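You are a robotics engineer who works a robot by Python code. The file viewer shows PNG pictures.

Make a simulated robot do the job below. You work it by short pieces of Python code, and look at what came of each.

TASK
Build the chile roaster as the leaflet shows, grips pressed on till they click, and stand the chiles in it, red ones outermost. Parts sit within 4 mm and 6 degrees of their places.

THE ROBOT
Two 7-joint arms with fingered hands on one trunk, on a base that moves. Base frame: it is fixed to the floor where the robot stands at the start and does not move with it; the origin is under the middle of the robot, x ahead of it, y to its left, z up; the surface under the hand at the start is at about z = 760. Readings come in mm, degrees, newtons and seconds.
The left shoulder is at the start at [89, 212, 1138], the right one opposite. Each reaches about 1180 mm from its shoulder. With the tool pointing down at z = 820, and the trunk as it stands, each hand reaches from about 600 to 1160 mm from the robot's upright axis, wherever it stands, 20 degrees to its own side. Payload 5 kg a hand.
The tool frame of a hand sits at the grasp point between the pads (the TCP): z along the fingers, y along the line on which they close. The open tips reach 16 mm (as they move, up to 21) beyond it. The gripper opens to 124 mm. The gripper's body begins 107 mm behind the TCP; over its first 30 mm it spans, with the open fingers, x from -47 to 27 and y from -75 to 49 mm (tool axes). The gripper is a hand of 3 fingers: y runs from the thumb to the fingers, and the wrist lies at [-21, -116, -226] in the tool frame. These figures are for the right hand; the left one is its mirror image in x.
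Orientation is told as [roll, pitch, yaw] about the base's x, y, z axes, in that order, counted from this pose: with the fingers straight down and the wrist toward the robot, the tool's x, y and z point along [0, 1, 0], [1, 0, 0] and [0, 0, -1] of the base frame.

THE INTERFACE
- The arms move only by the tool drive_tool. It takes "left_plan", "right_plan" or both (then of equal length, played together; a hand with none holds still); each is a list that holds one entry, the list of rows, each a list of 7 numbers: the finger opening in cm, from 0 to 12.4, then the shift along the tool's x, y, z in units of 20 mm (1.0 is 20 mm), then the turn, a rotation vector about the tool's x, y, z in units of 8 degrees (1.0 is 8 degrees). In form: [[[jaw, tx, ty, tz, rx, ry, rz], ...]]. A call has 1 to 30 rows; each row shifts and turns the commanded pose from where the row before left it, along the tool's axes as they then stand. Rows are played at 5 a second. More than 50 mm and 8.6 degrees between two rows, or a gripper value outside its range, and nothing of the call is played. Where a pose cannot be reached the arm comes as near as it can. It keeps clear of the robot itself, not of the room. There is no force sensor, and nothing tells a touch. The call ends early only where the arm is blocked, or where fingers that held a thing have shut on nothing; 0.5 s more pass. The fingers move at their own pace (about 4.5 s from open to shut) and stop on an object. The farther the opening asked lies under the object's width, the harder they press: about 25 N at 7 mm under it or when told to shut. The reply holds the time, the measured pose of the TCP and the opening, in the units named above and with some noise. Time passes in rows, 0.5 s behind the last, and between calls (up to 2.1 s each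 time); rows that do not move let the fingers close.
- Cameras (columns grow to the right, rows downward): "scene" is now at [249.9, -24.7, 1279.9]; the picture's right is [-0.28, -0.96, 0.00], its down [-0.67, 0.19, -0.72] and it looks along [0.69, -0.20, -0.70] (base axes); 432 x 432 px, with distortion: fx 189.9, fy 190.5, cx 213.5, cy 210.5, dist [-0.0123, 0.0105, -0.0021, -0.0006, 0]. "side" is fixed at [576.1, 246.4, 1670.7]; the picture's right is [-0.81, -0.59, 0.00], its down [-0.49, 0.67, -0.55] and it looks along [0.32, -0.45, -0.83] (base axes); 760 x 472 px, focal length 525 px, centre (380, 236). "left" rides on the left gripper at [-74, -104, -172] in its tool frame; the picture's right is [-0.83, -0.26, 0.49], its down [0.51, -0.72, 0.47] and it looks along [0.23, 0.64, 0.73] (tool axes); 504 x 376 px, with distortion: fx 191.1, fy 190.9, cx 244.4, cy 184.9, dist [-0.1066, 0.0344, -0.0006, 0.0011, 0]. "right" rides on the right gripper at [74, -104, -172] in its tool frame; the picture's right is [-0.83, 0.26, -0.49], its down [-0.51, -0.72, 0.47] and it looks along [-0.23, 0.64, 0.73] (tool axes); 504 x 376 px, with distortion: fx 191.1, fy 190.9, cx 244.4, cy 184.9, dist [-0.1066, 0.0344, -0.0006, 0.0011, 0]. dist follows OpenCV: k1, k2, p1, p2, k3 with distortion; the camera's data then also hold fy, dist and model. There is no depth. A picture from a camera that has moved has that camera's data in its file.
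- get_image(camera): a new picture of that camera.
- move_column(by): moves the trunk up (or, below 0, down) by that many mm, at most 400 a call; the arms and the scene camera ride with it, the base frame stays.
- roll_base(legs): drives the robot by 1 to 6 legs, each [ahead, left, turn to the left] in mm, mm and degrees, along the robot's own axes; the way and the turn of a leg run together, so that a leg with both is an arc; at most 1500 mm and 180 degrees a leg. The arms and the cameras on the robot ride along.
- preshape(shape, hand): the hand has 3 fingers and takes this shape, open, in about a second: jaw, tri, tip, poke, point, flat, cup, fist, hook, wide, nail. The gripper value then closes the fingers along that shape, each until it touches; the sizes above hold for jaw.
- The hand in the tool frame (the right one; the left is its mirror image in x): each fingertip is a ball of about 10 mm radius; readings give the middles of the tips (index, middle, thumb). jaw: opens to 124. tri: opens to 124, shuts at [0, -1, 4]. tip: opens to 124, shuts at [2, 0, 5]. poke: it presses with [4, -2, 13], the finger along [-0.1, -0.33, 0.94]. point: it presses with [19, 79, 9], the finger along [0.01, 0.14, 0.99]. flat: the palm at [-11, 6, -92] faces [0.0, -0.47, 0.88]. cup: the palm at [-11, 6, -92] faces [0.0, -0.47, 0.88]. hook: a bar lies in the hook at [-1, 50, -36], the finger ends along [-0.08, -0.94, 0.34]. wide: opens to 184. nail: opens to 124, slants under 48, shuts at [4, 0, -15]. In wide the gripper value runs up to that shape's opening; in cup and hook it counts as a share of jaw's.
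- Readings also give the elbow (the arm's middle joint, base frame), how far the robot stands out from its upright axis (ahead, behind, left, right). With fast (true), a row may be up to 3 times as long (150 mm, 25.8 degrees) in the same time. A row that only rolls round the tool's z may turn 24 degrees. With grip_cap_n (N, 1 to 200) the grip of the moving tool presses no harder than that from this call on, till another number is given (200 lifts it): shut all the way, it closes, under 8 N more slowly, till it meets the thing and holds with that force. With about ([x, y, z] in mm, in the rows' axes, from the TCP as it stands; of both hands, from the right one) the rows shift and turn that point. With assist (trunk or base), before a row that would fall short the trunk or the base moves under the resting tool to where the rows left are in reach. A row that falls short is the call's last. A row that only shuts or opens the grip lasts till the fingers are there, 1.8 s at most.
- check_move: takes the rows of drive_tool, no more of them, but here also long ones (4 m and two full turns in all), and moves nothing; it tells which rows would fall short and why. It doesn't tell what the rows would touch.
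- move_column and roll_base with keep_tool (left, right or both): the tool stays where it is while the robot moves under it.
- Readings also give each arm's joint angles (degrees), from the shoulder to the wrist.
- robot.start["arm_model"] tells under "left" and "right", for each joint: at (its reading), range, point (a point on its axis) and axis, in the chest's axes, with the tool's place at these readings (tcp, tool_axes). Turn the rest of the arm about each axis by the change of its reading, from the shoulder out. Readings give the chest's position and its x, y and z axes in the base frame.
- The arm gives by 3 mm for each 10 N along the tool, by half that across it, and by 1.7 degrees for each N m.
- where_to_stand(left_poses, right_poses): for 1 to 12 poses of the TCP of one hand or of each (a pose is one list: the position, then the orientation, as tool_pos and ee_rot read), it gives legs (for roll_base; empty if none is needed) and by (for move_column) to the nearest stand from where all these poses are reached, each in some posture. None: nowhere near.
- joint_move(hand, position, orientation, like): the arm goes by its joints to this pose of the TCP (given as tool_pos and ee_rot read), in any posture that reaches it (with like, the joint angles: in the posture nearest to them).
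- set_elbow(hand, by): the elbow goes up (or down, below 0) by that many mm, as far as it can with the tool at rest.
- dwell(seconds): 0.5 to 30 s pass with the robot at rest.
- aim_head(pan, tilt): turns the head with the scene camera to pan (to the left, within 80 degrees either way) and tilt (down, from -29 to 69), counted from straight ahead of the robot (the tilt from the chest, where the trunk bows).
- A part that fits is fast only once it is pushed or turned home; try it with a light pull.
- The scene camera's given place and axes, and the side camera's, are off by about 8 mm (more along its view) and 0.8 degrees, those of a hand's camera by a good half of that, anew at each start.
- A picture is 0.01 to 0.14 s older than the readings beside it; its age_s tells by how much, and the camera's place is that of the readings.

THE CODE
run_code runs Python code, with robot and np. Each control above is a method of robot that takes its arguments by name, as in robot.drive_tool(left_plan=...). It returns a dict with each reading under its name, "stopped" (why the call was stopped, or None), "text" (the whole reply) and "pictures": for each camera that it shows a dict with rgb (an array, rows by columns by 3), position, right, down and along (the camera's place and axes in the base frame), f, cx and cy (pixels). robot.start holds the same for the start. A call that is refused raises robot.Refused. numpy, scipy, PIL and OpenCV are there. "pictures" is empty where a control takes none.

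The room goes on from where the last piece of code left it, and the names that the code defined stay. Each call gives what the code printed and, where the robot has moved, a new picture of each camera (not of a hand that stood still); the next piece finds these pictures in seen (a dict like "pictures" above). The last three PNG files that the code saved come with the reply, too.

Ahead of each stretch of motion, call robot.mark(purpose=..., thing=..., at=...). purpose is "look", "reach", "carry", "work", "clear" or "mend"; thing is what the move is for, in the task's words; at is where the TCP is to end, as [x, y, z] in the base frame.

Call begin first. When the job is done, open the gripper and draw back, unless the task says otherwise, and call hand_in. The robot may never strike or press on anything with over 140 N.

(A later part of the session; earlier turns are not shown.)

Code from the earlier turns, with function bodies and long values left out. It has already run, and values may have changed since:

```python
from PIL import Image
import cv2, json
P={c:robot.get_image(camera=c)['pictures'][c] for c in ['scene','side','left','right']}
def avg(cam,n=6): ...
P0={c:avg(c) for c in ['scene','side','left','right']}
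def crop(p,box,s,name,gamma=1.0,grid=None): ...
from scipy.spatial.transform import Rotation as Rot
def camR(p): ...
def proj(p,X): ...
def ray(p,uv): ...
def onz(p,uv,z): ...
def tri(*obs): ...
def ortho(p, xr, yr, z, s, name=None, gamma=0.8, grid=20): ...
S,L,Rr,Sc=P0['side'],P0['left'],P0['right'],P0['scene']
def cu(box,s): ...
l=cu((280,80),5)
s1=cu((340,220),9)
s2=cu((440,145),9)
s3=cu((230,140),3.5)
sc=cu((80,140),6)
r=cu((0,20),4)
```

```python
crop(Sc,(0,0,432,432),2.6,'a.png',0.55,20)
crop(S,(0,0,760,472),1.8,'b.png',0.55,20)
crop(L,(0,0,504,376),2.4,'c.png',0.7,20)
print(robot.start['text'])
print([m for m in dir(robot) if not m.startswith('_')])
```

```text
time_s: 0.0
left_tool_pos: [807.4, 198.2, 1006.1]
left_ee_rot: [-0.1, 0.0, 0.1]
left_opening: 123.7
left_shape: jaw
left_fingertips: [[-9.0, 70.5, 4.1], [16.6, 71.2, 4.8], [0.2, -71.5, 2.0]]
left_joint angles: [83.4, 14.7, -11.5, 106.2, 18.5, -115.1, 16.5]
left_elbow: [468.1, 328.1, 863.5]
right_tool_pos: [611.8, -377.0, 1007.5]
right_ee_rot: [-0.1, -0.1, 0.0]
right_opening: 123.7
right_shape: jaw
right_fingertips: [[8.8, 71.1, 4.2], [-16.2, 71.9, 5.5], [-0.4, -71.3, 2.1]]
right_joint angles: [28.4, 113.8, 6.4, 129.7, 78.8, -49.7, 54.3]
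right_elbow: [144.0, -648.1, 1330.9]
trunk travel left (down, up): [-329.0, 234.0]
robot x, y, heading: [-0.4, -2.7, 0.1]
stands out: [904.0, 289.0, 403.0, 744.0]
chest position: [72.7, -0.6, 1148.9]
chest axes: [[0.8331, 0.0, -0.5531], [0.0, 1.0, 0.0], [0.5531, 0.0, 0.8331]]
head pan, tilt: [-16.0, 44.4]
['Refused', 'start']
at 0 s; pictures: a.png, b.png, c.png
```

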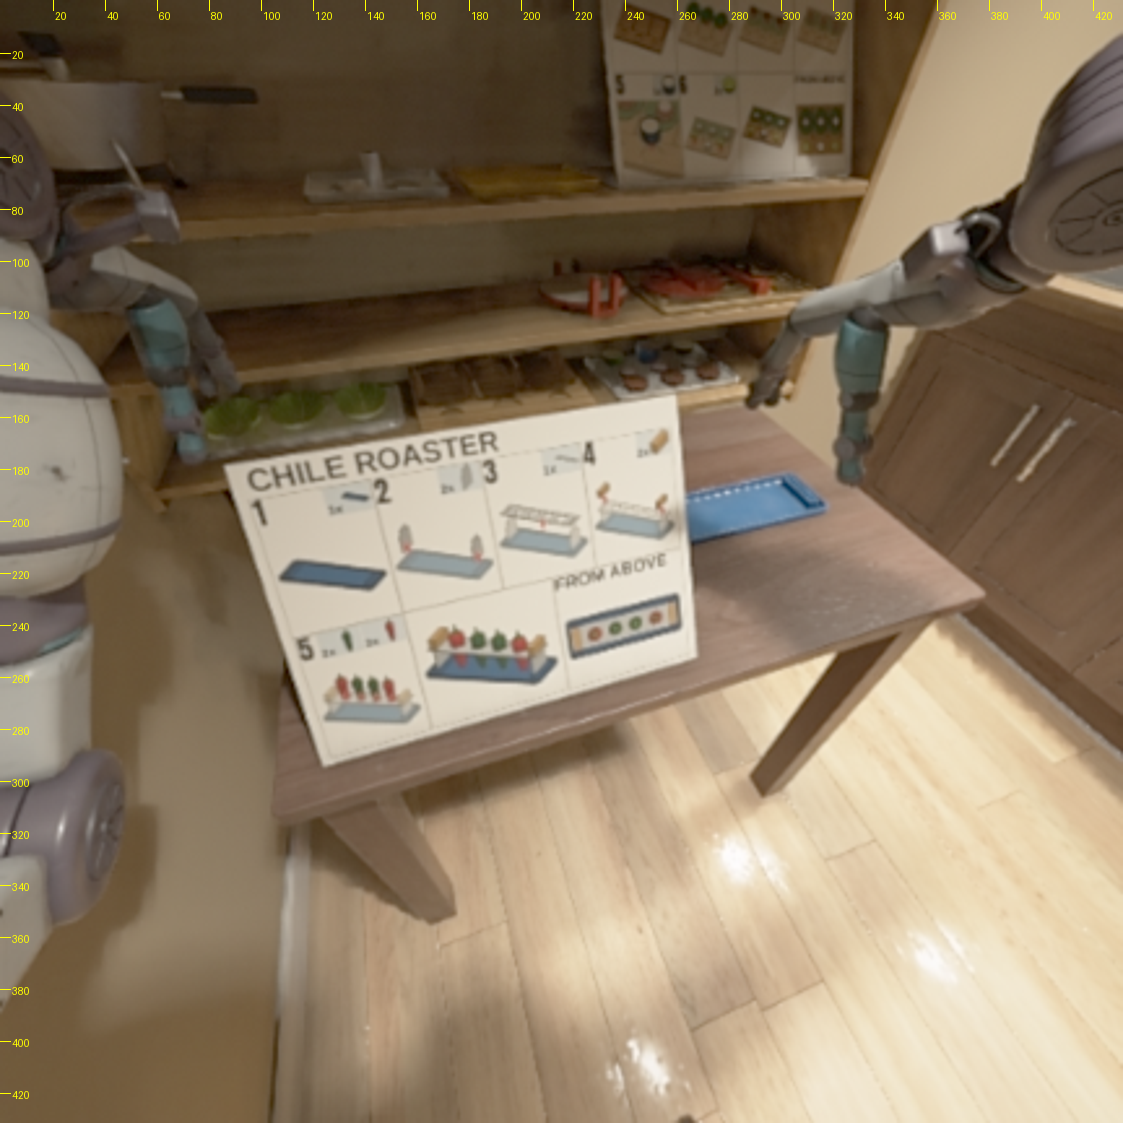

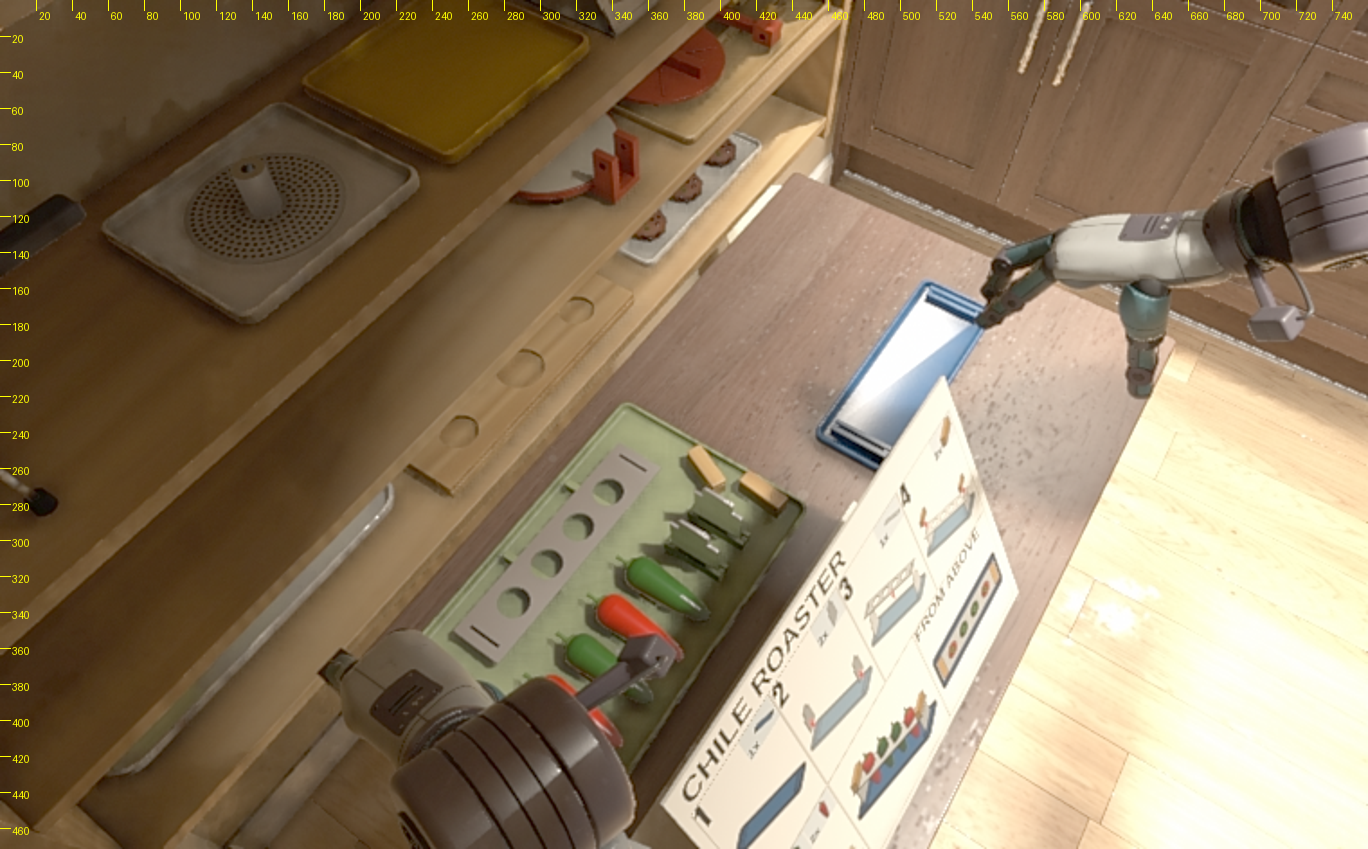

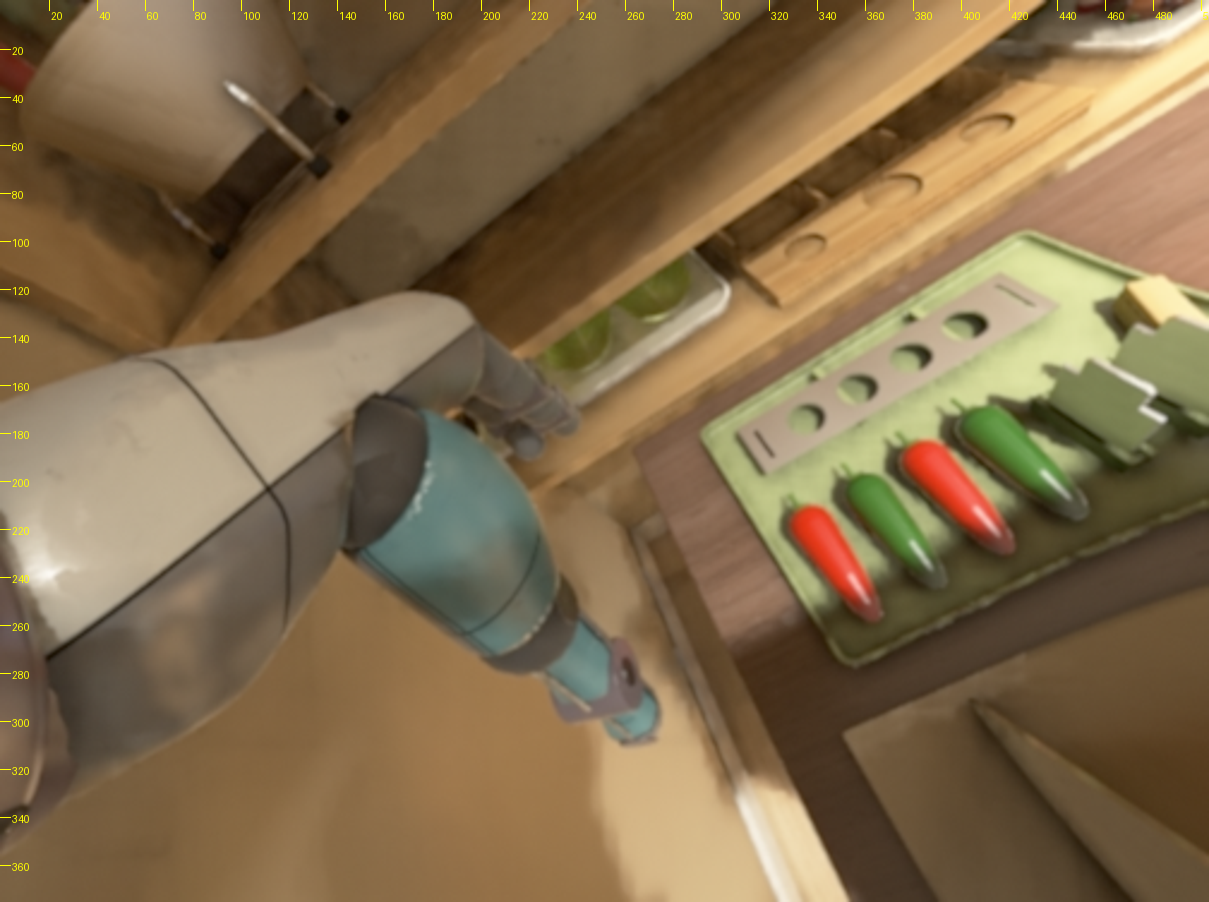

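```python
a=cu((0,0),2.6); b=cu((0,0),1.8); c=cu((0,0),2.4)
print('wall',onz(Sc,a(310,850),0),onz(Sc,a(303,1100),0),onz(L,c(800,902),0))
print('cab',onz(Sc,a(1122,760),0),onz(Sc,a(940,615),0),onz(S,b(1366,397),0),onz(S,b(845,180),0))
print('table',onz(Sc,a(985,594),760),onz(Sc,a(273,815),760),onz(Sc,a(745,408),760))
print('legs',onz(Sc,a(765,797),0),onz(Sc,a(435,923),0))
print('board corner',tri((S,b(452,491)),(L,c(778,303))))
print('foot',tri((S,b(40,501)),(L,c(319,165))))
print('grey tray post',tri((S,b(248,168)),(Sc,a(371,153))))
print('grey tray corner',tri((S,b(247,321)),(Sc,a(306,197))))
print('red',tri((S,b(607,152)),(Sc,a(594,279))))
# shelf front edges by plane intersection
def plane(p,u1,u2):
    n=np.cross(ray(p,u1),ray(p,u2)); n/=np.linalg.norm(n); return n,n@p['position']
def line_at_y(pl,y):
    A=np.array([[n[0],n[2]] for n,d in pl]); bb=np.array([d-n[1]*y for n,d in pl]); return np.linalg.lstsq(A,bb,rcond=None)[0]
for y in (100,-200,-500):
    print(y,'top shelf',line_at_y([plane(S,b(0,630),b(715,0)),plane(Sc,a(180,226),a(865,182))],y),
     'mid',line_at_y([plane(S,b(100,765),b(840,15)),plane(Sc,a(260,380),a(790,303)),plane(L,c(520,352),c(1000,0))],y))
AM=robot.start['arm_model']
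R0=np.array([[0,1,0],[1,0,0],[0,0,-1]],float).T
def rpy2R(e): return Rot.from_euler('xyz',e,degrees=True).as_matrix()@R0
def R2rpy(R): return Rot.from_matrix(R@R0.T).as_euler('xyz',degrees=True)
def rod(ax,th):
    ax=np.asarray(ax,float); ax=ax/np.linalg.norm(ax); K=np.array([[0,-ax[2],ax[1]],[ax[2],0,-ax[0]],[-ax[1],ax[0],0]]); th=np.radians(th)
    return np.eye(3)+np.sin(th)*K+(1-np.cos(th))*K@K
def fk(hand,q,cp,cR):
    m=AM[hand]; R=np.eye(3); t=np.zeros(3); pts=[]
    for i in range(7):
        p=np.array(m['point'][i]); pts.append(R@p+t)
        Ri=rod(m['axis'][i],q[i]-m['at'][i]); t=t+R@(p-Ri@p); R=R@Ri
    tcp=R@np.array(m['tcp'])+t; TR=R@np.array(m['tool_axes']).T
    return cR@tcp+cp,cR@TR,np.array(pts)@cR.T+cp
st=robot.start
cp=np.array(st['chest position']); cR=np.array(st['chest axes']).T
print(fk('right',st['right_joint angles'],cp,cR)); print(fk('left',st['left_joint angles'],cp,cR))
```

```text
wall [711.87 425.45   0.  ] [315.69 408.82   0.  ] [485.76 410.71   0.  ]
cab [  351.91 -1569.63     0.  ] [  855.06 -1506.73     0.  ] [   74.5  -1572.87    -0.  ] [ 1333.59 -1497.78     0.  ]
table [ 507.6  -715.41  760.  ] [479.13 194.63 760.  ] [1053.52 -674.43  760.  ]
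legs [ 524.09 -640.1     0.  ] [497.38 165.37   0.  ]
board corner (array([1062.4 ,   -8.18,  802.  ]), [array([ 0.4, -0.3]), array([-0.3,  0.2])])
foot (array([1080.59,  250.54, 1141.49]), [array([ 0.5, -1. ]), array([-0.3,  0.7])])
grey tray post (array([1169.5 ,  -14.78, 1185.59]), [array([ 2., -4.]), array([-1.3,  1.1])])
grey tray corner (array([1082.01,   75.54, 1153.37]), [array([ 1.4, -3.1]), array([-1. ,  0.8])])
red (array([1087.96, -328.9 , 1023.32]), [array([ 1.3, -2.1]), array([-0.8,  0.7])])
100 top shelf [1028.06 1141.64] mid [1037.05  951.26]
-200 top shelf [1036.61 1141.77] mid [1042.42  959.24]
-500 top shelf [1045.16 1141.9 ] mid [1047.79  967.22]
(array([ 611.67, -377.85, 1007.19]), array([[ 0.,  1.,  0.],
       [ 1., -0.,  0.],
       [ 0.,  0., -1.]]), array([[  89.36, -128.6 , 1137.84],
       [  89.36, -212.3 , 1137.84],
       [  94.54, -343.63, 1195.53],
       [ 142.62, -648.5 , 1330.51],
       [ 271.88, -585.19, 1306.92],
       [ 495.67, -399.37, 1232.52],
       [ 528.87, -399.35, 1188.66]]))
(array([ 808.53,  197.75, 1005.74]), array([[-0.,  1.,  0.],
       [ 1.,  0., -0.],
       [-0.,  0., -1.]]), array([[  89.36,  127.3 , 1137.84],
       [  89.36,  211.1 , 1137.84],
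       [ 195.44,  247.58, 1048.23],
       [ 466.98,  325.52,  865.02],
       [ 561.08,  296.26,  972.43],
       [ 692.66,  219.39, 1231.22],
       [ 725.71,  219.34, 1187.34]]))
at 0 s; pictures: none, as the robot has not moved
```

```python
def Rz(d): return rod([0,0,1],d)
def Ry(d): return rod([0,1,0],d)
def Rx(d): return rod([1,0,0],d)
cp0=cp.copy(); cR0=cR.copy()
def chest(bx,by,h,dz=0): return Rz(h)@(cp0+[0,0,dz])+[bx,by,0], Rz(h)@cR0
def rv(R): return Rot.from_matrix(R).as_rotvec(degrees=True)
def jac(hand,q,cp,cR):
    m=AM[hand]; R=np.eye(3); t=np.zeros(3); pts=[]; axs=[]
    for i in range(7):
        p=np.array(m['point'][i]); pts.append(R@p+t); axs.append(R@np.array(m['axis'][i]))
        Ri=rod(m['axis'][i],q[i]-m['at'][i]); t=t+R@(p-Ri@p); R=R@Ri
    tcp=cR@(R@np.array(m['tcp'])+t)+cp; TR=cR@R@np.array(m['tool_axes']).T
    pts=np.array(pts)@cR.T+cp; axs=np.array(axs)@cR.T
    J=np.vstack([np.cross(axs,tcp-pts).T*np.pi/180,axs.T*5])
    return tcp,TR,pts,J
def ik(hand,q,pos,R,cp,cR,it=40):
    q=np.array(q,float); rg=np.array(AM[hand]['range'])
    for i in range(it):
        t,TR,pts,J=jac(hand,q,cp,cR); e=np.r_[pos-t,5*rv(R@TR.T)]
        n=np.linalg.norm(e)
        if n<0.3: break
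        if n>80: e*=80/n
        q=np.clip(q+J.T@np.linalg.solve(J@J.T+0.05*np.eye(6),e),rg[:,0],rg[:,1])
    return q,n,pts
LF=np.array([[ (515+ (533-515)*u)*(1-v)+(662+(678-662)*u)*v, 152-432*u, 760+277*v] for u in np.linspace(0,1,30) for v in np.linspace(0,1,20)])
def segd(P,a,b):
    d=b-a; t=np.clip((P-a)@d/max(d@d,1e-9),0,1); return np.linalg.norm(P-a-t[:,None]*d,axis=1).min()
def caps(hand,pos,R,pts):
    sg=1 if hand=='right' else -1; T=lambda x,y,z: pos+R@np.array([sg*x,y,z])
    return [('upper',pts[1],pts[3],70),('fore',pts[3],pts[5],62),('wrist',pts[5],T(-21,-70,-165),45),('palm',T(-12,-60,-150),T(-10,25,-95),36),('cam',T(74,-104,-178),T(74,-104,-178),34),('fing',T(-5,50,-65),T(-4,25,-10),24),('thumb',T(0,-45,-90),T(0,-25,-5),18)]
def clear(hand,pos,R,pts):
    out=[]
    for nme,a_,b_,r_ in caps(hand,pos,R,pts):
        out.append((segd(LF,a_,b_)-r_,nme+'-leaf')); out.append((min(1033-0.025*a_[1]-a_[0],1033-0.025*b_[1]-b_[0])-r_,nme+'-shelf'))
        out.append((415-max(a_[1],b_[1])-r_,nme+'-wall'))
        if nme in('fore','cam','wrist'): out.append((min(a_[2],b_[2])-760-r_,nme+'-table'))
    return sorted(out)[0]
Rd=rpy2R([0,0,91.5])
keys={'plate':([820,-103,820],Rd),'slotL':([760,-335,825],Rd),'slotR':([765,-580,825],Rd),
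 'rack':([940,-36,780],rpy2R([0,0,1])),'rackP':([762,-457,820],rpy2R([0,0,1.5])),
 'grip':([868,-192,782],rpy2R([0,0,65])),
 'chile':([838,88,780],Ry(22)@Rd),'ch1':([760,-380,850],Rz(80)@Ry(-62)@Rd),'ch4':([764,-536,850],Rz(90)@Ry(-62)@Rd)}
print(keys['chile'][1],keys['ch4'][1])
rg=np.array(AM['right']['range']); rng=np.random.default_rng(0)
q0=np.array(st['right_joint angles'])
def best(k,cp,cR,n=10):
    pos,R=keys[k]; pos=np.array(pos,float); res=[]
    for i in range(n):
        qs=np.clip(np.array([60,60,0,80,60,-40,0])+rng.normal(size=7)*[30,30,40,20,60,40,80],rg[:,0],rg[:,1])
        q,e,pts=ik('right',qs,pos,R,cp,cR)
        if e<1 and q[5]<0:
            mg=np.minimum(q-rg[:,0],rg[:,1]-q).min(); cl=clear('right',pos,R,pts)
            res.append((min(mg*2,cl[0]),mg,cl,q,pts[3]))
    return max(res,key=lambda r:r[0]) if res else None
import time; t0=time.time()
for stand in [(150,-400,0,0),(150,-450,20,0),(180,-520,30,0),(150,-450,20,100)]:
    c_,R_=chest(*stand); print(stand)
    for k in keys:
        r_=best(k,c_,R_,16)
        print('  ',k,None if r_ is None else (round(r_[1]),round(r_[2][0]),r_[2][1],r_[3].round(),r_[4].round()))
print(time.time()-t0)
r_=robot.check_move(right_plan=[[[5,0,0,-2,0,0,-11]]]); print(r_)
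```

```text
[[-0.93 -0.02 -0.37]
 [-0.03  1.    0.  ]
 [ 0.37  0.01 -0.93]] [[ 0.03 -1.    0.  ]
 [-0.47 -0.01  0.88]
 [-0.88 -0.02 -0.47]]
(150, -400, 0, 0)
   plate (26, 49, 'cam-leaf', array([ 94.,   3., -63.,  85.,  70., -75., -22.]), array([ 665., -602.,  917.]))
   slotL (32, 71, 'fore-table', array([ 86.,  29., -56., 112.,  78., -79., -22.]), array([ 596., -819.,  893.]))
   slotR (30, 95, 'fore-table', array([ 75.,  51., -38., 114.,  93., -83., -43.]), array([ 469., -971.,  917.]))
   rack (9, 12, 'fore-leaf', array([ 97., -14., -70.,  65.,  21., -87.,  68.]), array([ 654., -464.,  946.]))
   rackP (12, 44, 'fore-table', array([  78.,   36.,  -54.,  132.,   28., -103.,   65.]), array([ 538., -872.,  866.]))
   grip (37, 73, 'cam-leaf', array([ 92.,  14., -65.,  93.,  57., -69.,   3.]), array([ 649., -692.,  902.]))
   chile None
   ch1 (31, 29, 'fore-table', array([  75.,   35.,  -43.,  104.,  118.,  -84., -140.]), array([ 526., -870.,  851.]))
   ch4 (14, 77, 'cam-table', array([  77.,   46.,  -43.,   96.,  129., -101., -155.]), array([ 500., -941.,  905.]))
(150, -450, 20, 0)
   plate (49, 49, 'cam-leaf', array([101.,  26., -71.,  95.,  76., -63.,  -9.]), array([ 759., -648.,  981.]))
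   slotL (23, 102, 'palm-leaf', array([ 84.,  52., -54., 121.,  79., -68., -13.]), array([ 672., -867.,  952.]))
   slotR (20, 185, 'wrist-table', array([ 62.,  85., -38., 124., 105., -56., -43.]), array([  522., -1046.,  1094.]))
   rack (20, 20, 'fing-shelf', array([ 90.,   2., -54.,  75.,  11., -95.,  66.]), array([ 688., -465.,  890.]))
   rackP (3, 72, 'cam-leaf', array([-22., 132.,  35., 141.,  44., -70., 121.]), array([ 700., -840., 1301.]))
   grip (41, 73, 'cam-leaf', array([ 88.,  33., -58., 103.,  54., -69.,  13.]), array([ 715., -720.,  908.]))
   chile (14, 23, 'fore-leaf', array([ 97.,  -9., -43.,  42.,  72., -78., -30.]), array([ 675., -377.,  948.]))
   ch1 (29, 77, 'cam-table', array([  61.,   58.,  -32.,  115.,  124.,  -70., -142.]), array([ 583., -939.,  912.]))
   ch4 (6, 77, 'cam-table', array([  62.,   75.,  -39.,  107.,  142.,  -83., -166.]), array([  550., -1017.,  1026.]))
(180, -520, 30, 0)
   plate (46, 49, 'cam-leaf', array([106.,  33., -77.,  98.,  75., -58.,   1.]), array([ 828., -660., 1016.]))
   slotL (17, 102, 'palm-leaf', array([-24., 129.,  38., 127.,  84., -21.,  11.]), array([ 789., -826., 1286.]))
   slotR (11, 185, 'wrist-table', array([ 75.,  97., -58., 133., 104., -42., -35.]), array([  599., -1076.,  1172.]))
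   rack (20, 20, 'fing-shelf', array([ 99.,  12., -68.,  76.,  25., -95.,  82.]), array([ 774., -496.,  951.]))
   rackP None
   grip (37, 73, 'cam-leaf', array([111.,  44., -89., 107.,  58., -53.,  36.]), array([ 828., -746., 1055.]))
   chile (24, 27, 'fore-shelf', array([ 99.,   1., -53.,  47.,  82., -70., -23.]), array([ 737., -418.,  957.]))
   ch1 (22, 77, 'cam-table', array([  47.,   63.,  -20.,  122.,  121.,  -61., -137.]), array([ 647., -979.,  920.]))
   ch4 (15, -7, 'fore-table', array([  28.,   47.,   17.,  117.,  122., -100., -141.]), array([ 545., -964.,  815.]))
(150, -450, 20, 100)
   plate (40, 49, 'cam-leaf', array([ 79.,  17., -49.,  91.,  58., -74., -22.]), array([ 672., -609.,  927.]))
   slotL (27, 102, 'palm-leaf', array([ 66.,  45., -43., 117.,  69., -71., -21.]), array([ 617., -849.,  953.]))
   slotR (24, 185, 'wrist-table', array([ 54.,  80., -40., 120.,  99., -50., -47.]), array([  525., -1037.,  1149.]))
   rack (30, 20, 'fing-shelf', array([104.,   7., -88.,  70.,  34., -79.,  88.]), array([ 739., -489., 1075.]))
   rackP (8, 72, 'cam-leaf', array([ 51.,  48., -38., 136.,  15., -98.,  70.]), array([ 544., -895.,  925.]))
   grip (46, 73, 'cam-leaf', array([ 81.,  32., -60.,  98.,  50., -61.,  10.]), array([ 689., -721.,  967.]))
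   chile (15, 16, 'fore-leaf', array([106.,  -8., -91.,  30., 123., -59., -43.]), array([ 693., -373., 1095.]))
   ch1 (29, 58, 'fore-table', array([  45.,   40.,  -14.,  109.,  108.,  -85., -143.]), array([ 511., -865.,  880.]))
   ch4 (7, 77, 'cam-table', array([  44.,   61.,  -19.,  102.,  127.,  -91., -165.]), array([ 519., -980., 1003.]))
3.248974084854126
{'stopped': None, 'text': 'every row is in reach\nright fingertips at the last pose, as now bent (base frame): [[605.0, -306.0, 1043.0], [630.0, -306.0, 1042.0], [609.0, -449.0, 1045.0]]', 'every row is in reach': '', 'right fingertips at the last pose, as now bent (base frame)': [[605.0, -306.0, 1043.0], [630.0, -306.0, 1042.0], [609.0, -449.0, 1045.0]], 'pictures': {}}
at 0 s; pictures: scene, side
```

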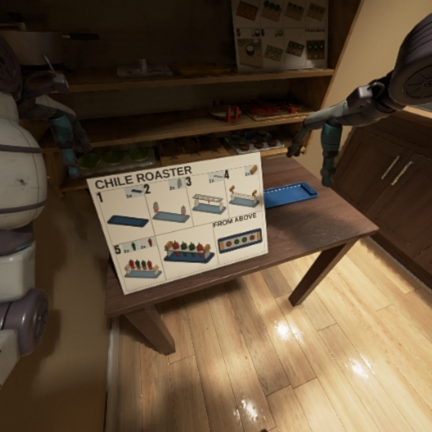

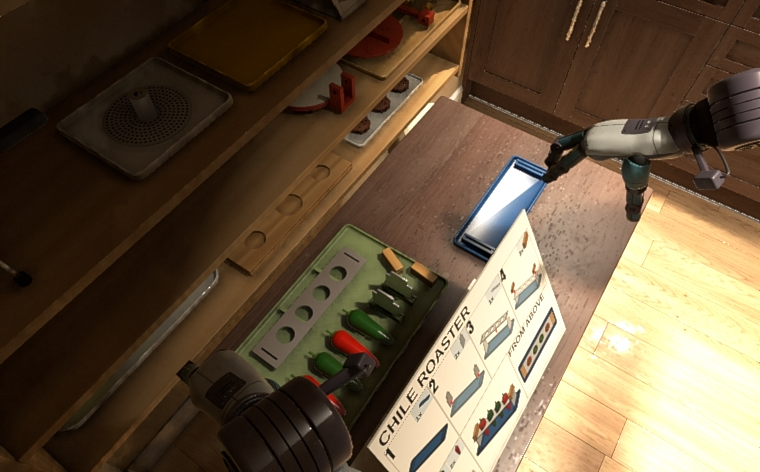

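```python
def rayseg(p,uv,a_,b_):
    d=ray(p,uv); o=p['position']; P=a_+np.linspace(0,1,101)[:,None]*(b_-a_)
    D=np.linalg.norm(np.cross(P-o,d),axis=1); i=D.argmin(); return round(D[i]),i/100
_,_,pl=fk('left',st['left_joint angles'],cp,cR); _,_,pr=fk('right',st['right_joint angles'],cp,cR)
for uv in [(121,470),(110,380),(90,600),(93,700),(126,820),(50,190),(48,290)]:
    print(uv,rayseg(Sc,a(*uv),pl[3],pl[4]),rayseg(Sc,a(*uv),pl[4],pl[5]))
for uv in [(1276,160),(1330,128),(1300,255),(1340,265)]: print('R',uv,rayseg(S,b(*uv),pr[4],pr[5]))
for uv in [(395,775),(635,790),(540,682),(600,730)]: print('L',uv,rayseg(S,b(*uv),pl[4],pl[5]))
print(proj(S,Rr['position'])*1.8,[rayseg(S,b(*uv),Rr['position'],Rr['position']) for uv in [(1250,320),(1305,320),(1280,341),(1312,300)]])
for stand in [(120,-430,15,130),(150,-430,22,130),(170,-450,25,130),(180,-400,25,130),(190,-420,28,60)]:
    c_,R_=chest(*stand); print(stand)
    for k in keys:
        r_=best(k,c_,R_,40)
        print('  ',k,None if r_ is None else (round(r_[1]),round(r_[2][0]),r_[2][1],r_[3].round(),r_[4].round()))
print(robot.where_to_stand(right_poses=[list(map(float,keys[k][0]))+list(map(float,R2rpy(keys[k][1]))) for k in keys]))
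```

```text
(121, 470) (145, np.float64(1.0)) (64, np.float64(0.44))
(110, 380) (206, np.float64(1.0)) (63, np.float64(0.65))
(90, 600) (47, np.float64(1.0)) (39, np.float64(0.1))
(93, 700) (37, np.float64(0.66)) (61, np.float64(0.0))
(126, 820) (57, np.float64(0.0)) (150, np.float64(0.0))
(50, 190) (306, np.float64(1.0)) (46, np.float64(1.0))
(48, 290) (251, np.float64(1.0)) (38, np.float64(0.83))
R (1276, 160) (51, np.float64(1.0))
R (1330, 128) (45, np.float64(1.0))
R (1300, 255) (48, np.float64(1.0))
R (1340, 265) (48, np.float64(1.0))
L (395, 775) (50, np.float64(1.0))
L (635, 790) (55, np.float64(0.93))
L (540, 682) (53, np.float64(1.0))
L (600, 730) (51, np.float64(1.0))
[1248.5   325.77] [(4, np.float64(0.0)), (32, np.float64(0.0)), (21, np.float64(0.0)), (38, np.float64(0.0))]
(120, -430, 15, 130)
   plate (38, 49, 'cam-leaf', array([ 84.,  15., -57.,  83.,  64., -68., -26.]), array([ 646., -609.,  982.]))
   slotL (34, 102, 'palm-leaf', array([ 114.,   49., -106.,  110.,   89.,  -35.,  -21.]), array([ 672., -851., 1203.]))
   slotR (32, 185, 'wrist-table', array([ 83.,  74., -71., 112., 102., -49., -53.]), array([  506., -1013.,  1171.]))
   rack (24, 6, 'fore-leaf', array([101.,   1., -87.,  60.,  32., -74.,  83.]), array([ 682., -471., 1084.]))
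   rackP (15, 72, 'cam-leaf', array([ 49.,  40., -34., 129.,  12., -93.,  58.]), array([ 461., -859.,  908.]))
   grip (44, 73, 'cam-leaf', array([ 74.,  21., -48.,  90.,  46., -66.,  -5.]), array([ 602., -673.,  935.]))
   chile None
   ch1 (23, 66, 'fore-table', array([  51.,   33.,  -17.,  100.,  104.,  -92., -148.]), array([ 473., -815.,  888.]))
   ch4 (9, 77, 'cam-table', array([  51.,   47.,  -17.,   92.,  117., -104., -163.]), array([ 477., -908.,  957.]))
(150, -430, 22, 130)
   plate (46, 49, 'cam-leaf', array([ 78.,  23., -52.,  93.,  61., -69., -21.]), array([ 681., -621.,  962.]))
   slotL (26, 102, 'palm-leaf', array([ 64.,  52., -46., 118.,  71., -63., -22.]), array([ 618., -859., 1009.]))
   slotR (26, 185, 'wrist-table', array([ 55.,  85., -48., 118., 104., -42., -54.]), array([  533., -1016.,  1217.]))
   rack (34, 20, 'fing-shelf', array([ 95.,  11., -78.,  72.,  25., -81.,  84.]), array([ 726., -489., 1048.]))
   rackP (9, 72, 'cam-leaf', array([ 36.,  42., -22., 135.,   9., -95.,  59.]), array([ 470., -862.,  903.]))
   grip (45, 73, 'cam-leaf', array([ 92.,  40., -79.,  99.,  53., -48.,  20.]), array([ 728., -730., 1071.]))
   chile (22, 27, 'fore-shelf', array([102.,  -1., -85.,  36., 115., -57., -41.]), array([ 708., -383., 1096.]))
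   ch1 (25, 67, 'fore-table', array([  39.,   37.,   -6.,  107.,  105.,  -90., -147.]), array([ 484., -832.,  889.]))
   ch4 (8, 77, 'cam-table', array([  34.,   52.,   -2.,   99.,  119., -101., -164.]), array([ 485., -927.,  969.]))
(170, -450, 25, 130)
   plate (49, 49, 'cam-leaf', array([ 87.,  31., -66.,  95.,  66., -59., -11.]), array([ 751., -651., 1023.]))
   slotL (23, 102, 'palm-leaf', array([ 55.,  49., -35., 121.,  66., -68., -21.]), array([ 622., -854.,  970.]))
   slotR (22, 185, 'wrist-table', array([ 54.,  90., -51., 122., 104., -36., -51.]), array([  571., -1025.,  1250.]))
   rack (29, 20, 'fing-shelf', array([ 88.,  11., -68.,  75.,  16., -86.,  80.]), array([ 725., -491., 1004.]))
   rackP (6, 29, 'fore-table', array([ 28.,  31., -13., 138.,   2., -98.,  49.]), array([ 439., -821.,  851.]))
   grip (42, 73, 'cam-leaf', array([ 64.,  29., -40., 102.,  41., -69.,   2.]), array([ 649., -695.,  911.]))
   chile (24, 27, 'fore-shelf', array([ 95.,   1., -65.,  42.,  93., -62., -34.]), array([ 717., -401., 1051.]))
   ch1 (27, 66, 'fore-table', array([  34.,   38.,   -3.,  111.,  105.,  -87., -145.]), array([ 499., -852.,  888.]))
   ch4 (0, 77, 'cam-table', array([  28.,   67.,  -12.,  104.,  131.,  -84., -172.]), array([ 541., -994., 1071.]))
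(180, -400, 25, 130)
   plate (42, 49, 'cam-leaf', array([ 70.,  27., -43., 102.,  57., -73., -20.]), array([ 686., -616.,  930.]))
   slotL (20, 102, 'palm-leaf', array([-35., 125.,  31., 124.,  72., -13.,   5.]), array([ 766., -783., 1343.]))
   slotR (22, 185, 'wrist-table', array([ 73.,  96., -73., 122., 113., -34., -62.]), array([ 554., -989., 1284.]))
   rack (25, 20, 'fing-shelf', array([ 78.,  13., -55.,  84.,   7., -90.,  71.]), array([ 697., -479.,  944.]))
   rackP (3, 72, 'cam-leaf', array([ 27.,  53., -19., 141.,  11., -91.,  69.]), array([ 506., -894.,  966.]))
   grip (37, 73, 'cam-leaf', array([ 58.,  32., -33., 107.,  41., -71.,  -1.]), array([ 630., -682.,  899.]))
   chile (29, 27, 'fore-shelf', array([ 86.,   6., -52.,  56.,  79., -69., -29.]), array([ 716., -406.,  994.]))
   ch1 (24, 68, 'fore-table', array([  28.,   38.,    4.,  113.,  106.,  -91., -147.]), array([ 477., -822.,  890.]))
   ch4 (8, 77, 'cam-table', array([  22.,   46.,   14.,  104.,  116., -107., -162.]), array([ 469., -887.,  943.]))
(190, -420, 28, 60)
   plate (37, 49, 'cam-leaf', array([ 86.,  38., -60., 107.,  67., -65.,  -6.]), array([ 783., -651.,  971.]))
   slotL (14, 102, 'palm-leaf', array([ 63.,  66., -42., 130.,  75., -59., -12.]), array([ 684., -881., 1021.]))
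   slotR (15, 185, 'wrist-table', array([ 32., 114., -39., 129., 143., -21., -82.]), array([ 607., -945., 1368.]))
   rack (16, 20, 'fing-shelf', array([ 74.,   8., -40.,  89.,  -2., -99.,  61.]), array([ 679., -449.,  852.]))
   rackP None
   grip (31, 73, 'cam-leaf', array([ 67.,  41., -42., 113.,  47., -71.,  12.]), array([ 713., -717.,  900.]))
   chile (32, 27, 'fore-shelf', array([ 87.,   9., -49.,  64.,  77., -73., -21.]), array([ 743., -419.,  936.]))
   ch1 (24, 77, 'cam-table', array([  25.,   59.,   -2.,  120.,  121.,  -71., -147.]), array([ 560., -926.,  945.]))
   ch4 (9, 77, 'cam-table', array([   9.,   60.,   19.,  111.,  129.,  -94., -163.]), array([ 509., -967.,  977.]))
{'stopped': None, 'text': 'legs: [[225.0, -75.0, 0.0]]\nby: 0.0', 'legs': [[225.0, -75.0, 0.0]], 'by': 0.0, 'pictures': {}}
at 0 s; pictures: scene, side
```

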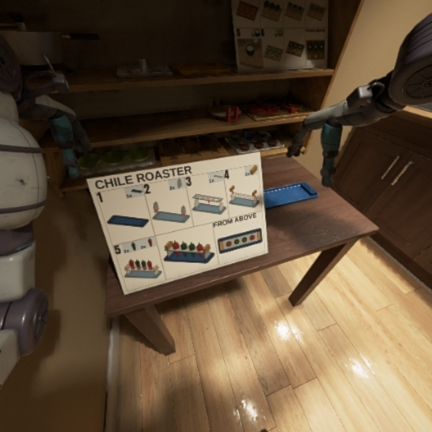

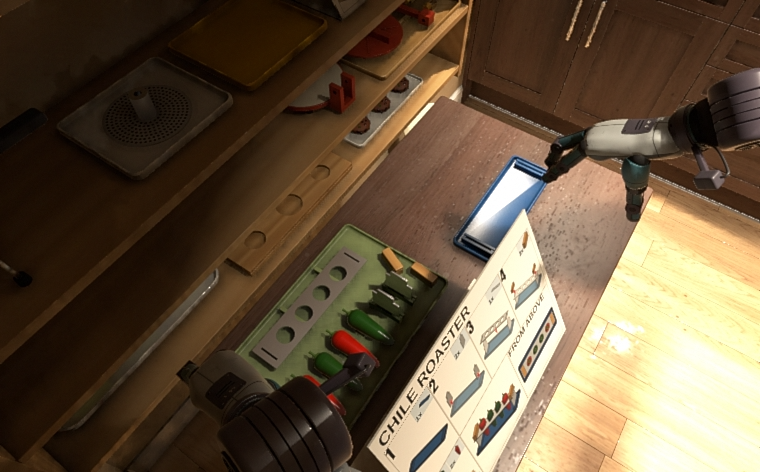

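```python
robot.mark(purpose='reach',thing='first end plate',at=[612,-377,1127])
last=robot.move_column(by=120); print(last['text'])
```

```text
time_s: 2.0
left_tool_pos: [809.9, 197.9, 1123.0]
left_ee_rot: [0.0, 0.2, -0.1]
left_opening: 123.7
left_shape: jaw
left_fingertips: [[-9.0, 70.5, 4.1], [16.6, 71.2, 4.8], [0.2, -71.5, 2.0]]
left_joint angles: [77.0, 14.1, -11.8, 102.5, 17.9, -113.2, 15.6]
left_elbow: [455.5, 321.6, 994.3]
right_tool_pos: [612.0, -377.0, 1124.9]
right_ee_rot: [-0.1, -0.1, 0.1]
right_opening: 123.7
right_shape: jaw
right_fingertips: [[8.8, 71.1, 4.2], [-16.2, 71.9, 5.5], [-0.4, -71.3, 2.1]]
right_joint angles: [14.4, 113.4, 12.5, 126.9, 79.0, -50.6, 53.3]
right_elbow: [140.0, -648.9, 1442.9]
trunk travel left (down, up): [-449.0, 114.0]
robot x, y, heading: [-0.4, -2.7, 0.1]
stands out: [905.0, 260.0, 398.0, 744.0]
chest position: [50.9, -0.8, 1265.6]
chest axes: [[0.9005, 0.0001, -0.435], [0.0, 1.0, 0.0001], [0.435, -0.0001, 0.9005]]
head pan, tilt: [-16.0, 44.4]
at 2 s; pictures: scene, right, left, side
```

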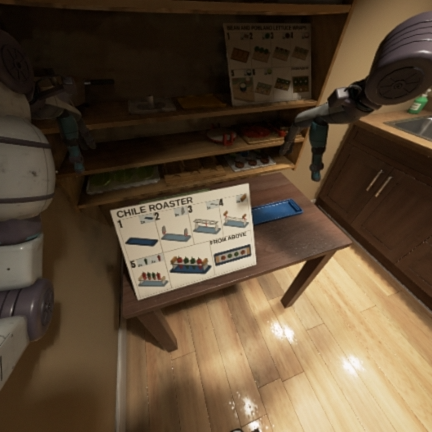

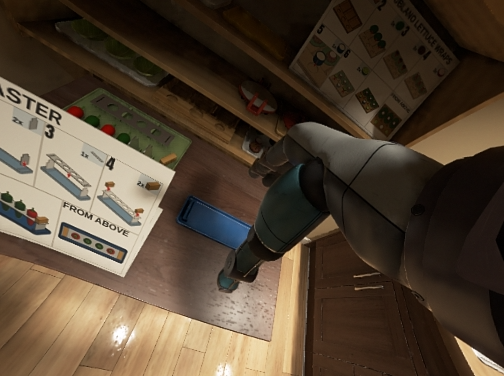

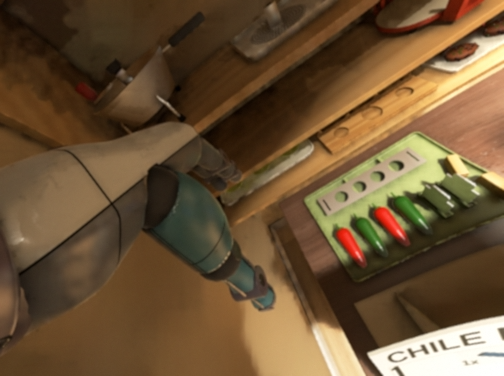

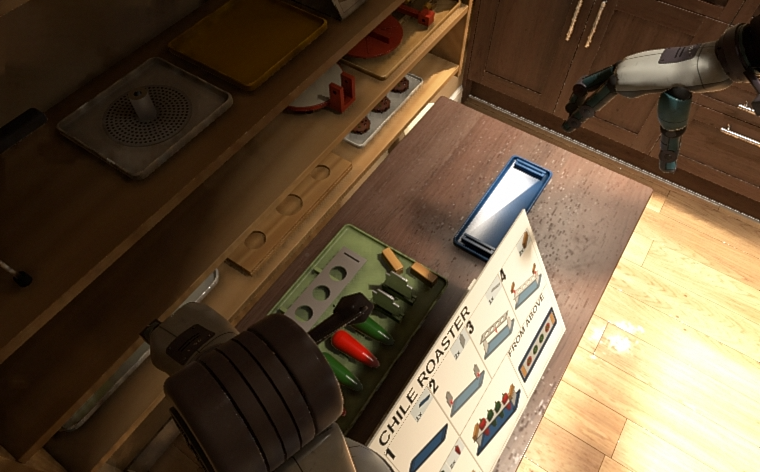

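```python
V={'right':[P0['right']],'left':[P0['left']],'scene':[P0['scene']],'side':[P0['side']]}
def snap(cam='right',n=5,tag=None):
    p=avg(cam,n); p['tag']=tag; V[cam].append(p); return p
for c_ in V: snap(c_)
p=V['scene'][-1]
crop(p,(120,260,380,432),4,'a.png',0.7,20)
print([onz(p,uv,z).round() for uv in [(238,429),(255,429)] for z in (0,100,200)])
print(onz(p,(281,300),0),onz(p,(285,308),0))
cp0=np.array(last['chest position']); cR0=np.array(last['chest axes']).T
for stand in [(170,-420,22,0),(180,-380,22,0),(170,-400,26,0)]:
    c_,R_=chest(*stand); print(stand)
    t_,TR_,pts_=fk('left',last['left_joint angles'],c_,R_); print(clear('left',t_,TR_,pts_))
    for k in keys:
        r_=best(k,c_,R_,40)
        print('  ',k,None if r_ is None else (round(r_[1]),round(r_[2][0]),r_[2][1],r_[3].round(),r_[4].round()))
ortho(V['side'][-1],(690,840),(-630,-290),770,4,'b.png')
ortho(V['left'][-1],(700,1020),(-270,150),775,3,'c.png')
```

```text
[array([ 101., -117.,    0.]), array([ 109., -111.,  100.]), array([ 117., -104.,  200.]), array([  78., -197.,    0.]), array([  88., -185.,  100.]), array([  98., -172.,  200.])]
[ 581.88 -634.82    0.  ] [ 525.94 -633.69    0.  ]
(170, -420, 22, 0)
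(np.float64(69.33411761009634), 'fore-leaf')
   plate (43, 49, 'cam-leaf', array([ 69.,  23., -49.,  94.,  60., -72., -21.]), array([ 677., -616.,  944.]))
   slotL (25, 102, 'palm-leaf', array([ 59.,  53., -47., 119.,  72., -62., -21.]), array([ 625., -862., 1012.]))
   slotR (25, 185, 'wrist-table', array([ 46.,  86., -46., 119., 105., -43., -54.]), array([  531., -1016.,  1213.]))
   rack (29, 20, 'fing-shelf', array([ 80.,   9., -64.,  74.,  15., -86.,  75.]), array([ 696., -483.,  987.]))
   rackP (8, 72, 'cam-leaf', array([-44., 130.,  29., 136.,  26., -69., 129.]), array([ 737., -801., 1339.]))
   grip (44, 73, 'cam-leaf', array([ 62.,  31., -46., 100.,  45., -66.,   3.]), array([ 648., -698.,  930.]))
   chile (23, 27, 'fore-shelf', array([ 99.,  -0., -98.,  39., 129., -53., -42.]), array([ 724., -386., 1117.]))
   ch1 (25, 74, 'fore-table', array([  31.,   41.,   -8.,  108.,  108.,  -87., -147.]), array([ 495., -850.,  896.]))
   ch4 (9, 77, 'cam-table', array([  25.,   52.,   -2.,  100.,  120., -101., -163.]), array([ 486., -928.,  962.]))
(180, -380, 22, 0)
(np.float64(60.084917189246994), 'fore-leaf')
   plate (41, 49, 'cam-leaf', array([ 65.,  26., -45.,  99.,  60., -74., -22.]), array([ 670., -609.,  930.]))
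   slotL (23, 102, 'palm-leaf', array([ 62.,  61., -54., 121.,  76., -55., -22.]), array([ 630., -865., 1063.]))
   slotR (25, 185, 'wrist-table', array([ 41.,  92., -45., 119., 114., -39., -63.]), array([ 527., -986., 1258.]))
   rack (26, 20, 'fing-shelf', array([ 74.,  12., -59.,  81.,  11., -89.,  72.]), array([ 691., -479.,  957.]))
   rackP (5, 35, 'fore-table', array([ 18.,  34.,  -8., 139.,   8., -95.,  46.]), array([ 407., -803.,  857.]))
   grip (40, 73, 'cam-leaf', array([ 57.,  34., -41., 104.,  46., -68.,   1.]), array([ 635., -690.,  920.]))
   chile (28, 27, 'fore-shelf', array([ 84.,   5., -61.,  52.,  87., -66., -31.]), array([ 711., -402., 1017.]))
   ch1 (22, 57, 'fore-table', array([  26.,   38.,    0.,  110.,  107.,  -93., -147.]), array([ 471., -807.,  879.]))
   ch4 (7, 77, 'cam-table', array([  21.,   49.,    8.,  100.,  118., -108., -162.]), array([ 467., -883.,  942.]))
(170, -400, 26, 0)
(np.float64(95.00331913180659), 'fore-leaf')
   plate (46, 49, 'cam-leaf', array([ 89.,  39., -79.,  98.,  75., -50., -10.]), array([ 764., -652., 1086.]))
   slotL (23, 102, 'palm-leaf', array([ 46.,  57., -34., 121.,  73., -64., -23.]), array([ 609., -854., 1005.]))
   slotR (24, 185, 'wrist-table', array([  7., 105., -22., 120., 136., -24., -79.]), array([ 590., -949., 1354.]))
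   rack (29, 20, 'fing-shelf', array([ 113.,   16., -118.,   80.,   51.,  -67.,  108.]), array([ 790., -448., 1216.]))
   rackP (5, 36, 'fore-table', array([ 17.,  34.,  -5., 139.,   7., -95.,  47.]), array([ 417., -811.,  858.]))
   grip (40, 73, 'cam-leaf', array([ 53.,  32., -33., 104.,  44., -71.,  -2.]), array([ 623., -678.,  900.]))
   chile (29, 27, 'fore-shelf', array([ 83.,   6., -56.,  50.,  85., -67., -32.]), array([ 705., -398., 1013.]))
   ch1 (24, 61, 'fore-table', array([  24.,   39.,    4.,  110.,  107.,  -91., -147.]), array([ 477., -820.,  883.]))
   ch4 (9, 77, 'cam-table', array([  16.,   50.,   11.,  101.,  119., -105., -163.]), array([ 474., -902.,  954.]))
at 2 s; pictures: a.png, b.png, c.png
```

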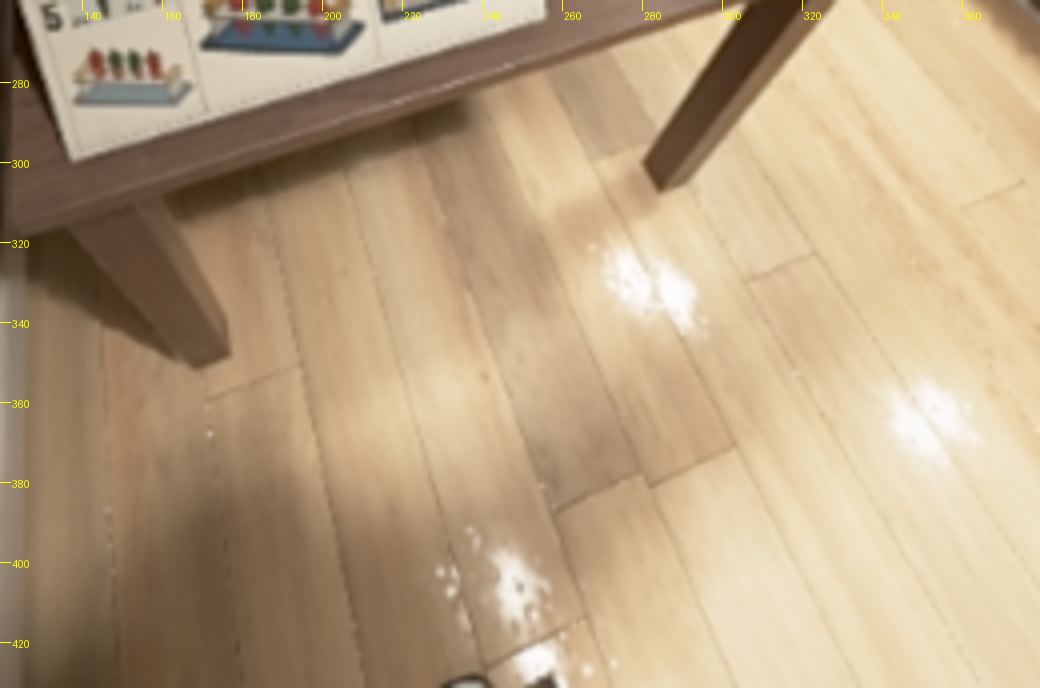

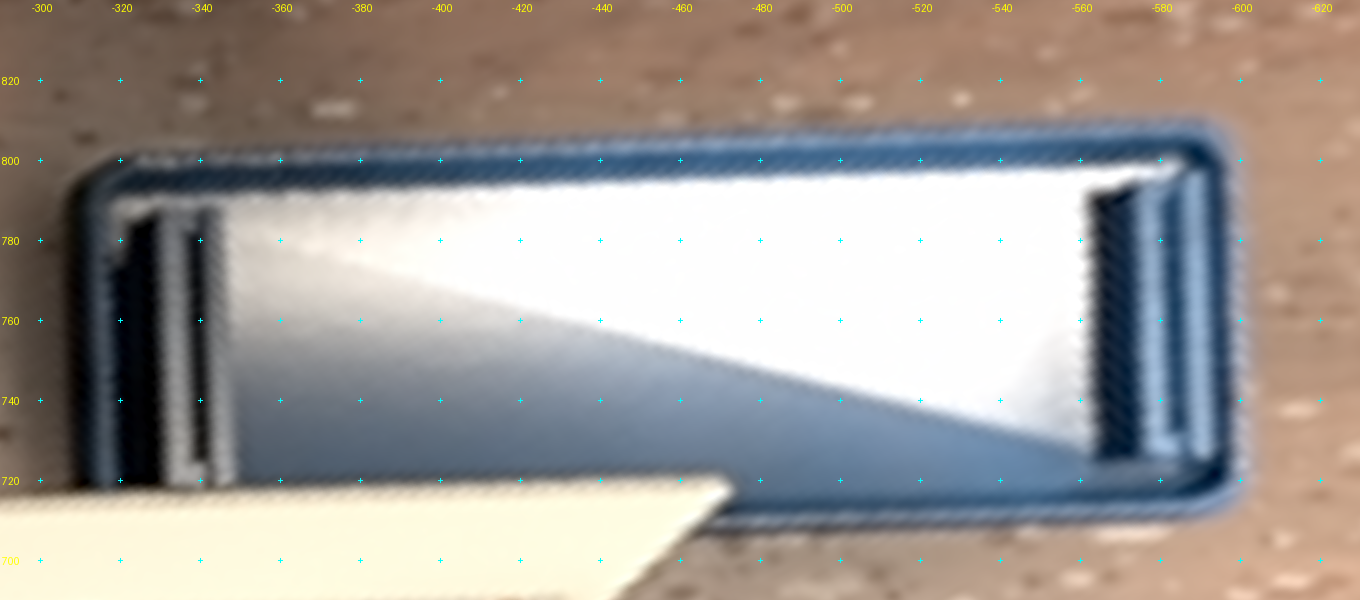

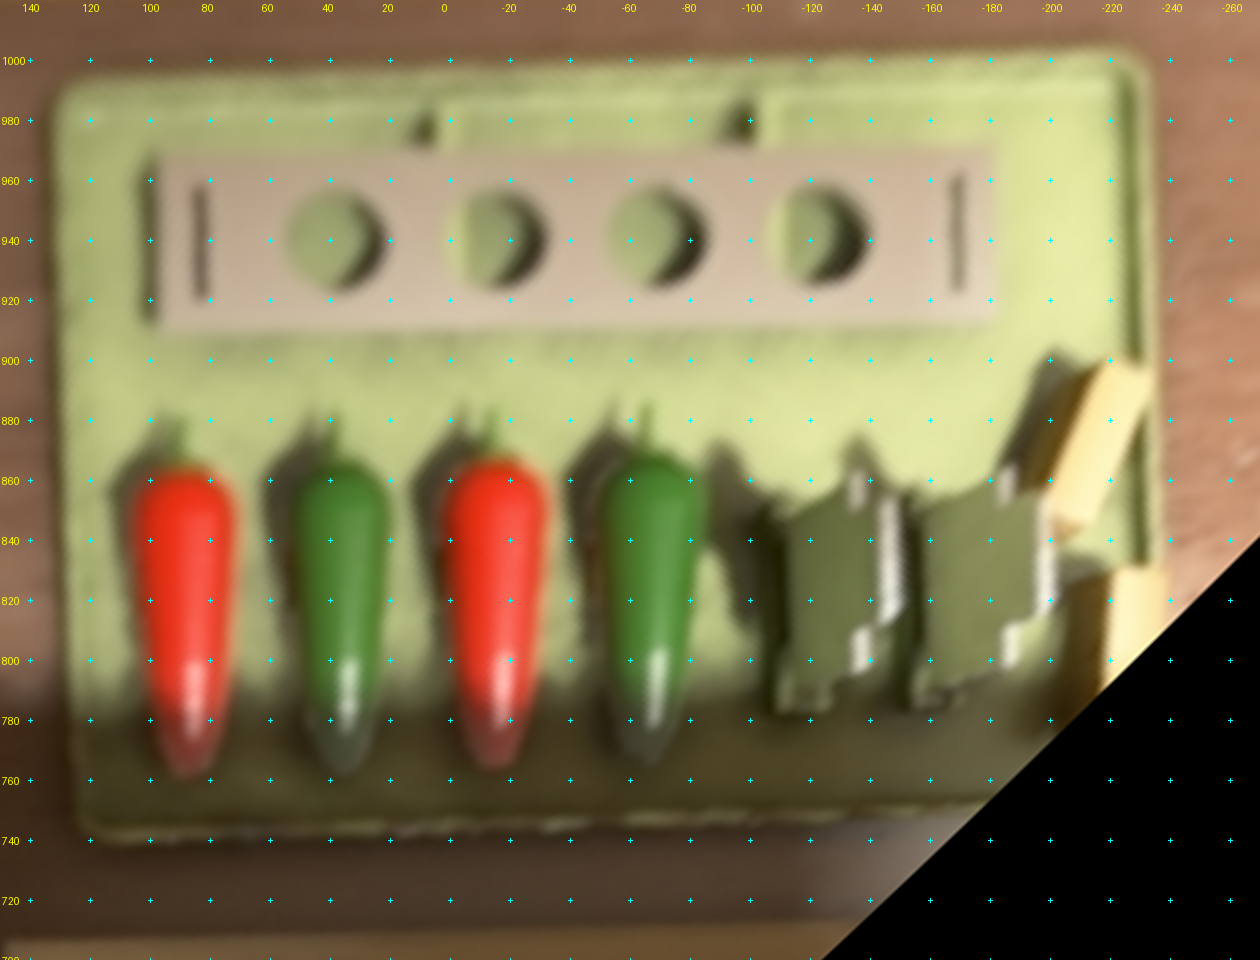

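```python
th=np.radians(22); Vm=np.array([[np.sin(th),-(1-np.cos(th))],[1-np.cos(th),np.sin(th)]])/th
al=np.linalg.solve(Vm,[170,-417]); print(al)
robot.mark(purpose='reach',thing='first end plate',at=list(map(float,(Rz(22)@np.array([612,-377,1125])+[170,-420,0]).round())))
last=robot.roll_base(legs=[[float(al[0]),float(al[1]),22]]); print(last['text'])
for c_ in V: snap(c_)
```

```text
[  87.85 -444.5 ]
time_s: 6.6
left_tool_pos: [844.2, 68.9, 1124.5]
left_ee_rot: [0.0, 0.1, 22.0]
left_opening: 123.7
left_shape: jaw
left_fingertips: [[-9.0, 70.5, 4.1], [16.6, 71.2, 4.8], [0.2, -71.5, 2.0]]
left_joint angles: [77.0, 14.2, -11.8, 102.6, 17.9, -113.2, 15.5]
left_elbow: [469.7, 50.7, 992.6]
right_tool_pos: [876.2, -539.0, 1126.8]
right_ee_rot: [0.0, -0.1, 21.9]
right_opening: 123.7
right_shape: jaw
right_fingertips: [[8.8, 71.1, 4.2], [-16.2, 71.9, 5.5], [-0.4, -71.3, 2.1]]
right_joint angles: [14.5, 113.3, 12.5, 126.9, 79.0, -50.6, 53.3]
right_elbow: [541.5, -966.4, 1443.3]
trunk travel left (down, up): [-449.0, 114.0]
robot x, y, heading: [169.6, -417.7, 21.9]
stands out: [904.0, 260.0, 399.0, 743.0]
chest position: [213.5, -400.1, 1264.6]
chest axes: [[0.8361, 0.3356, -0.4339], [-0.3727, 0.928, -0.0005], [0.4025, 0.1621, 0.9009]]
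head pan, tilt: [-16.0, 44.3]
at 7 s; pictures: scene, right, left, side
```

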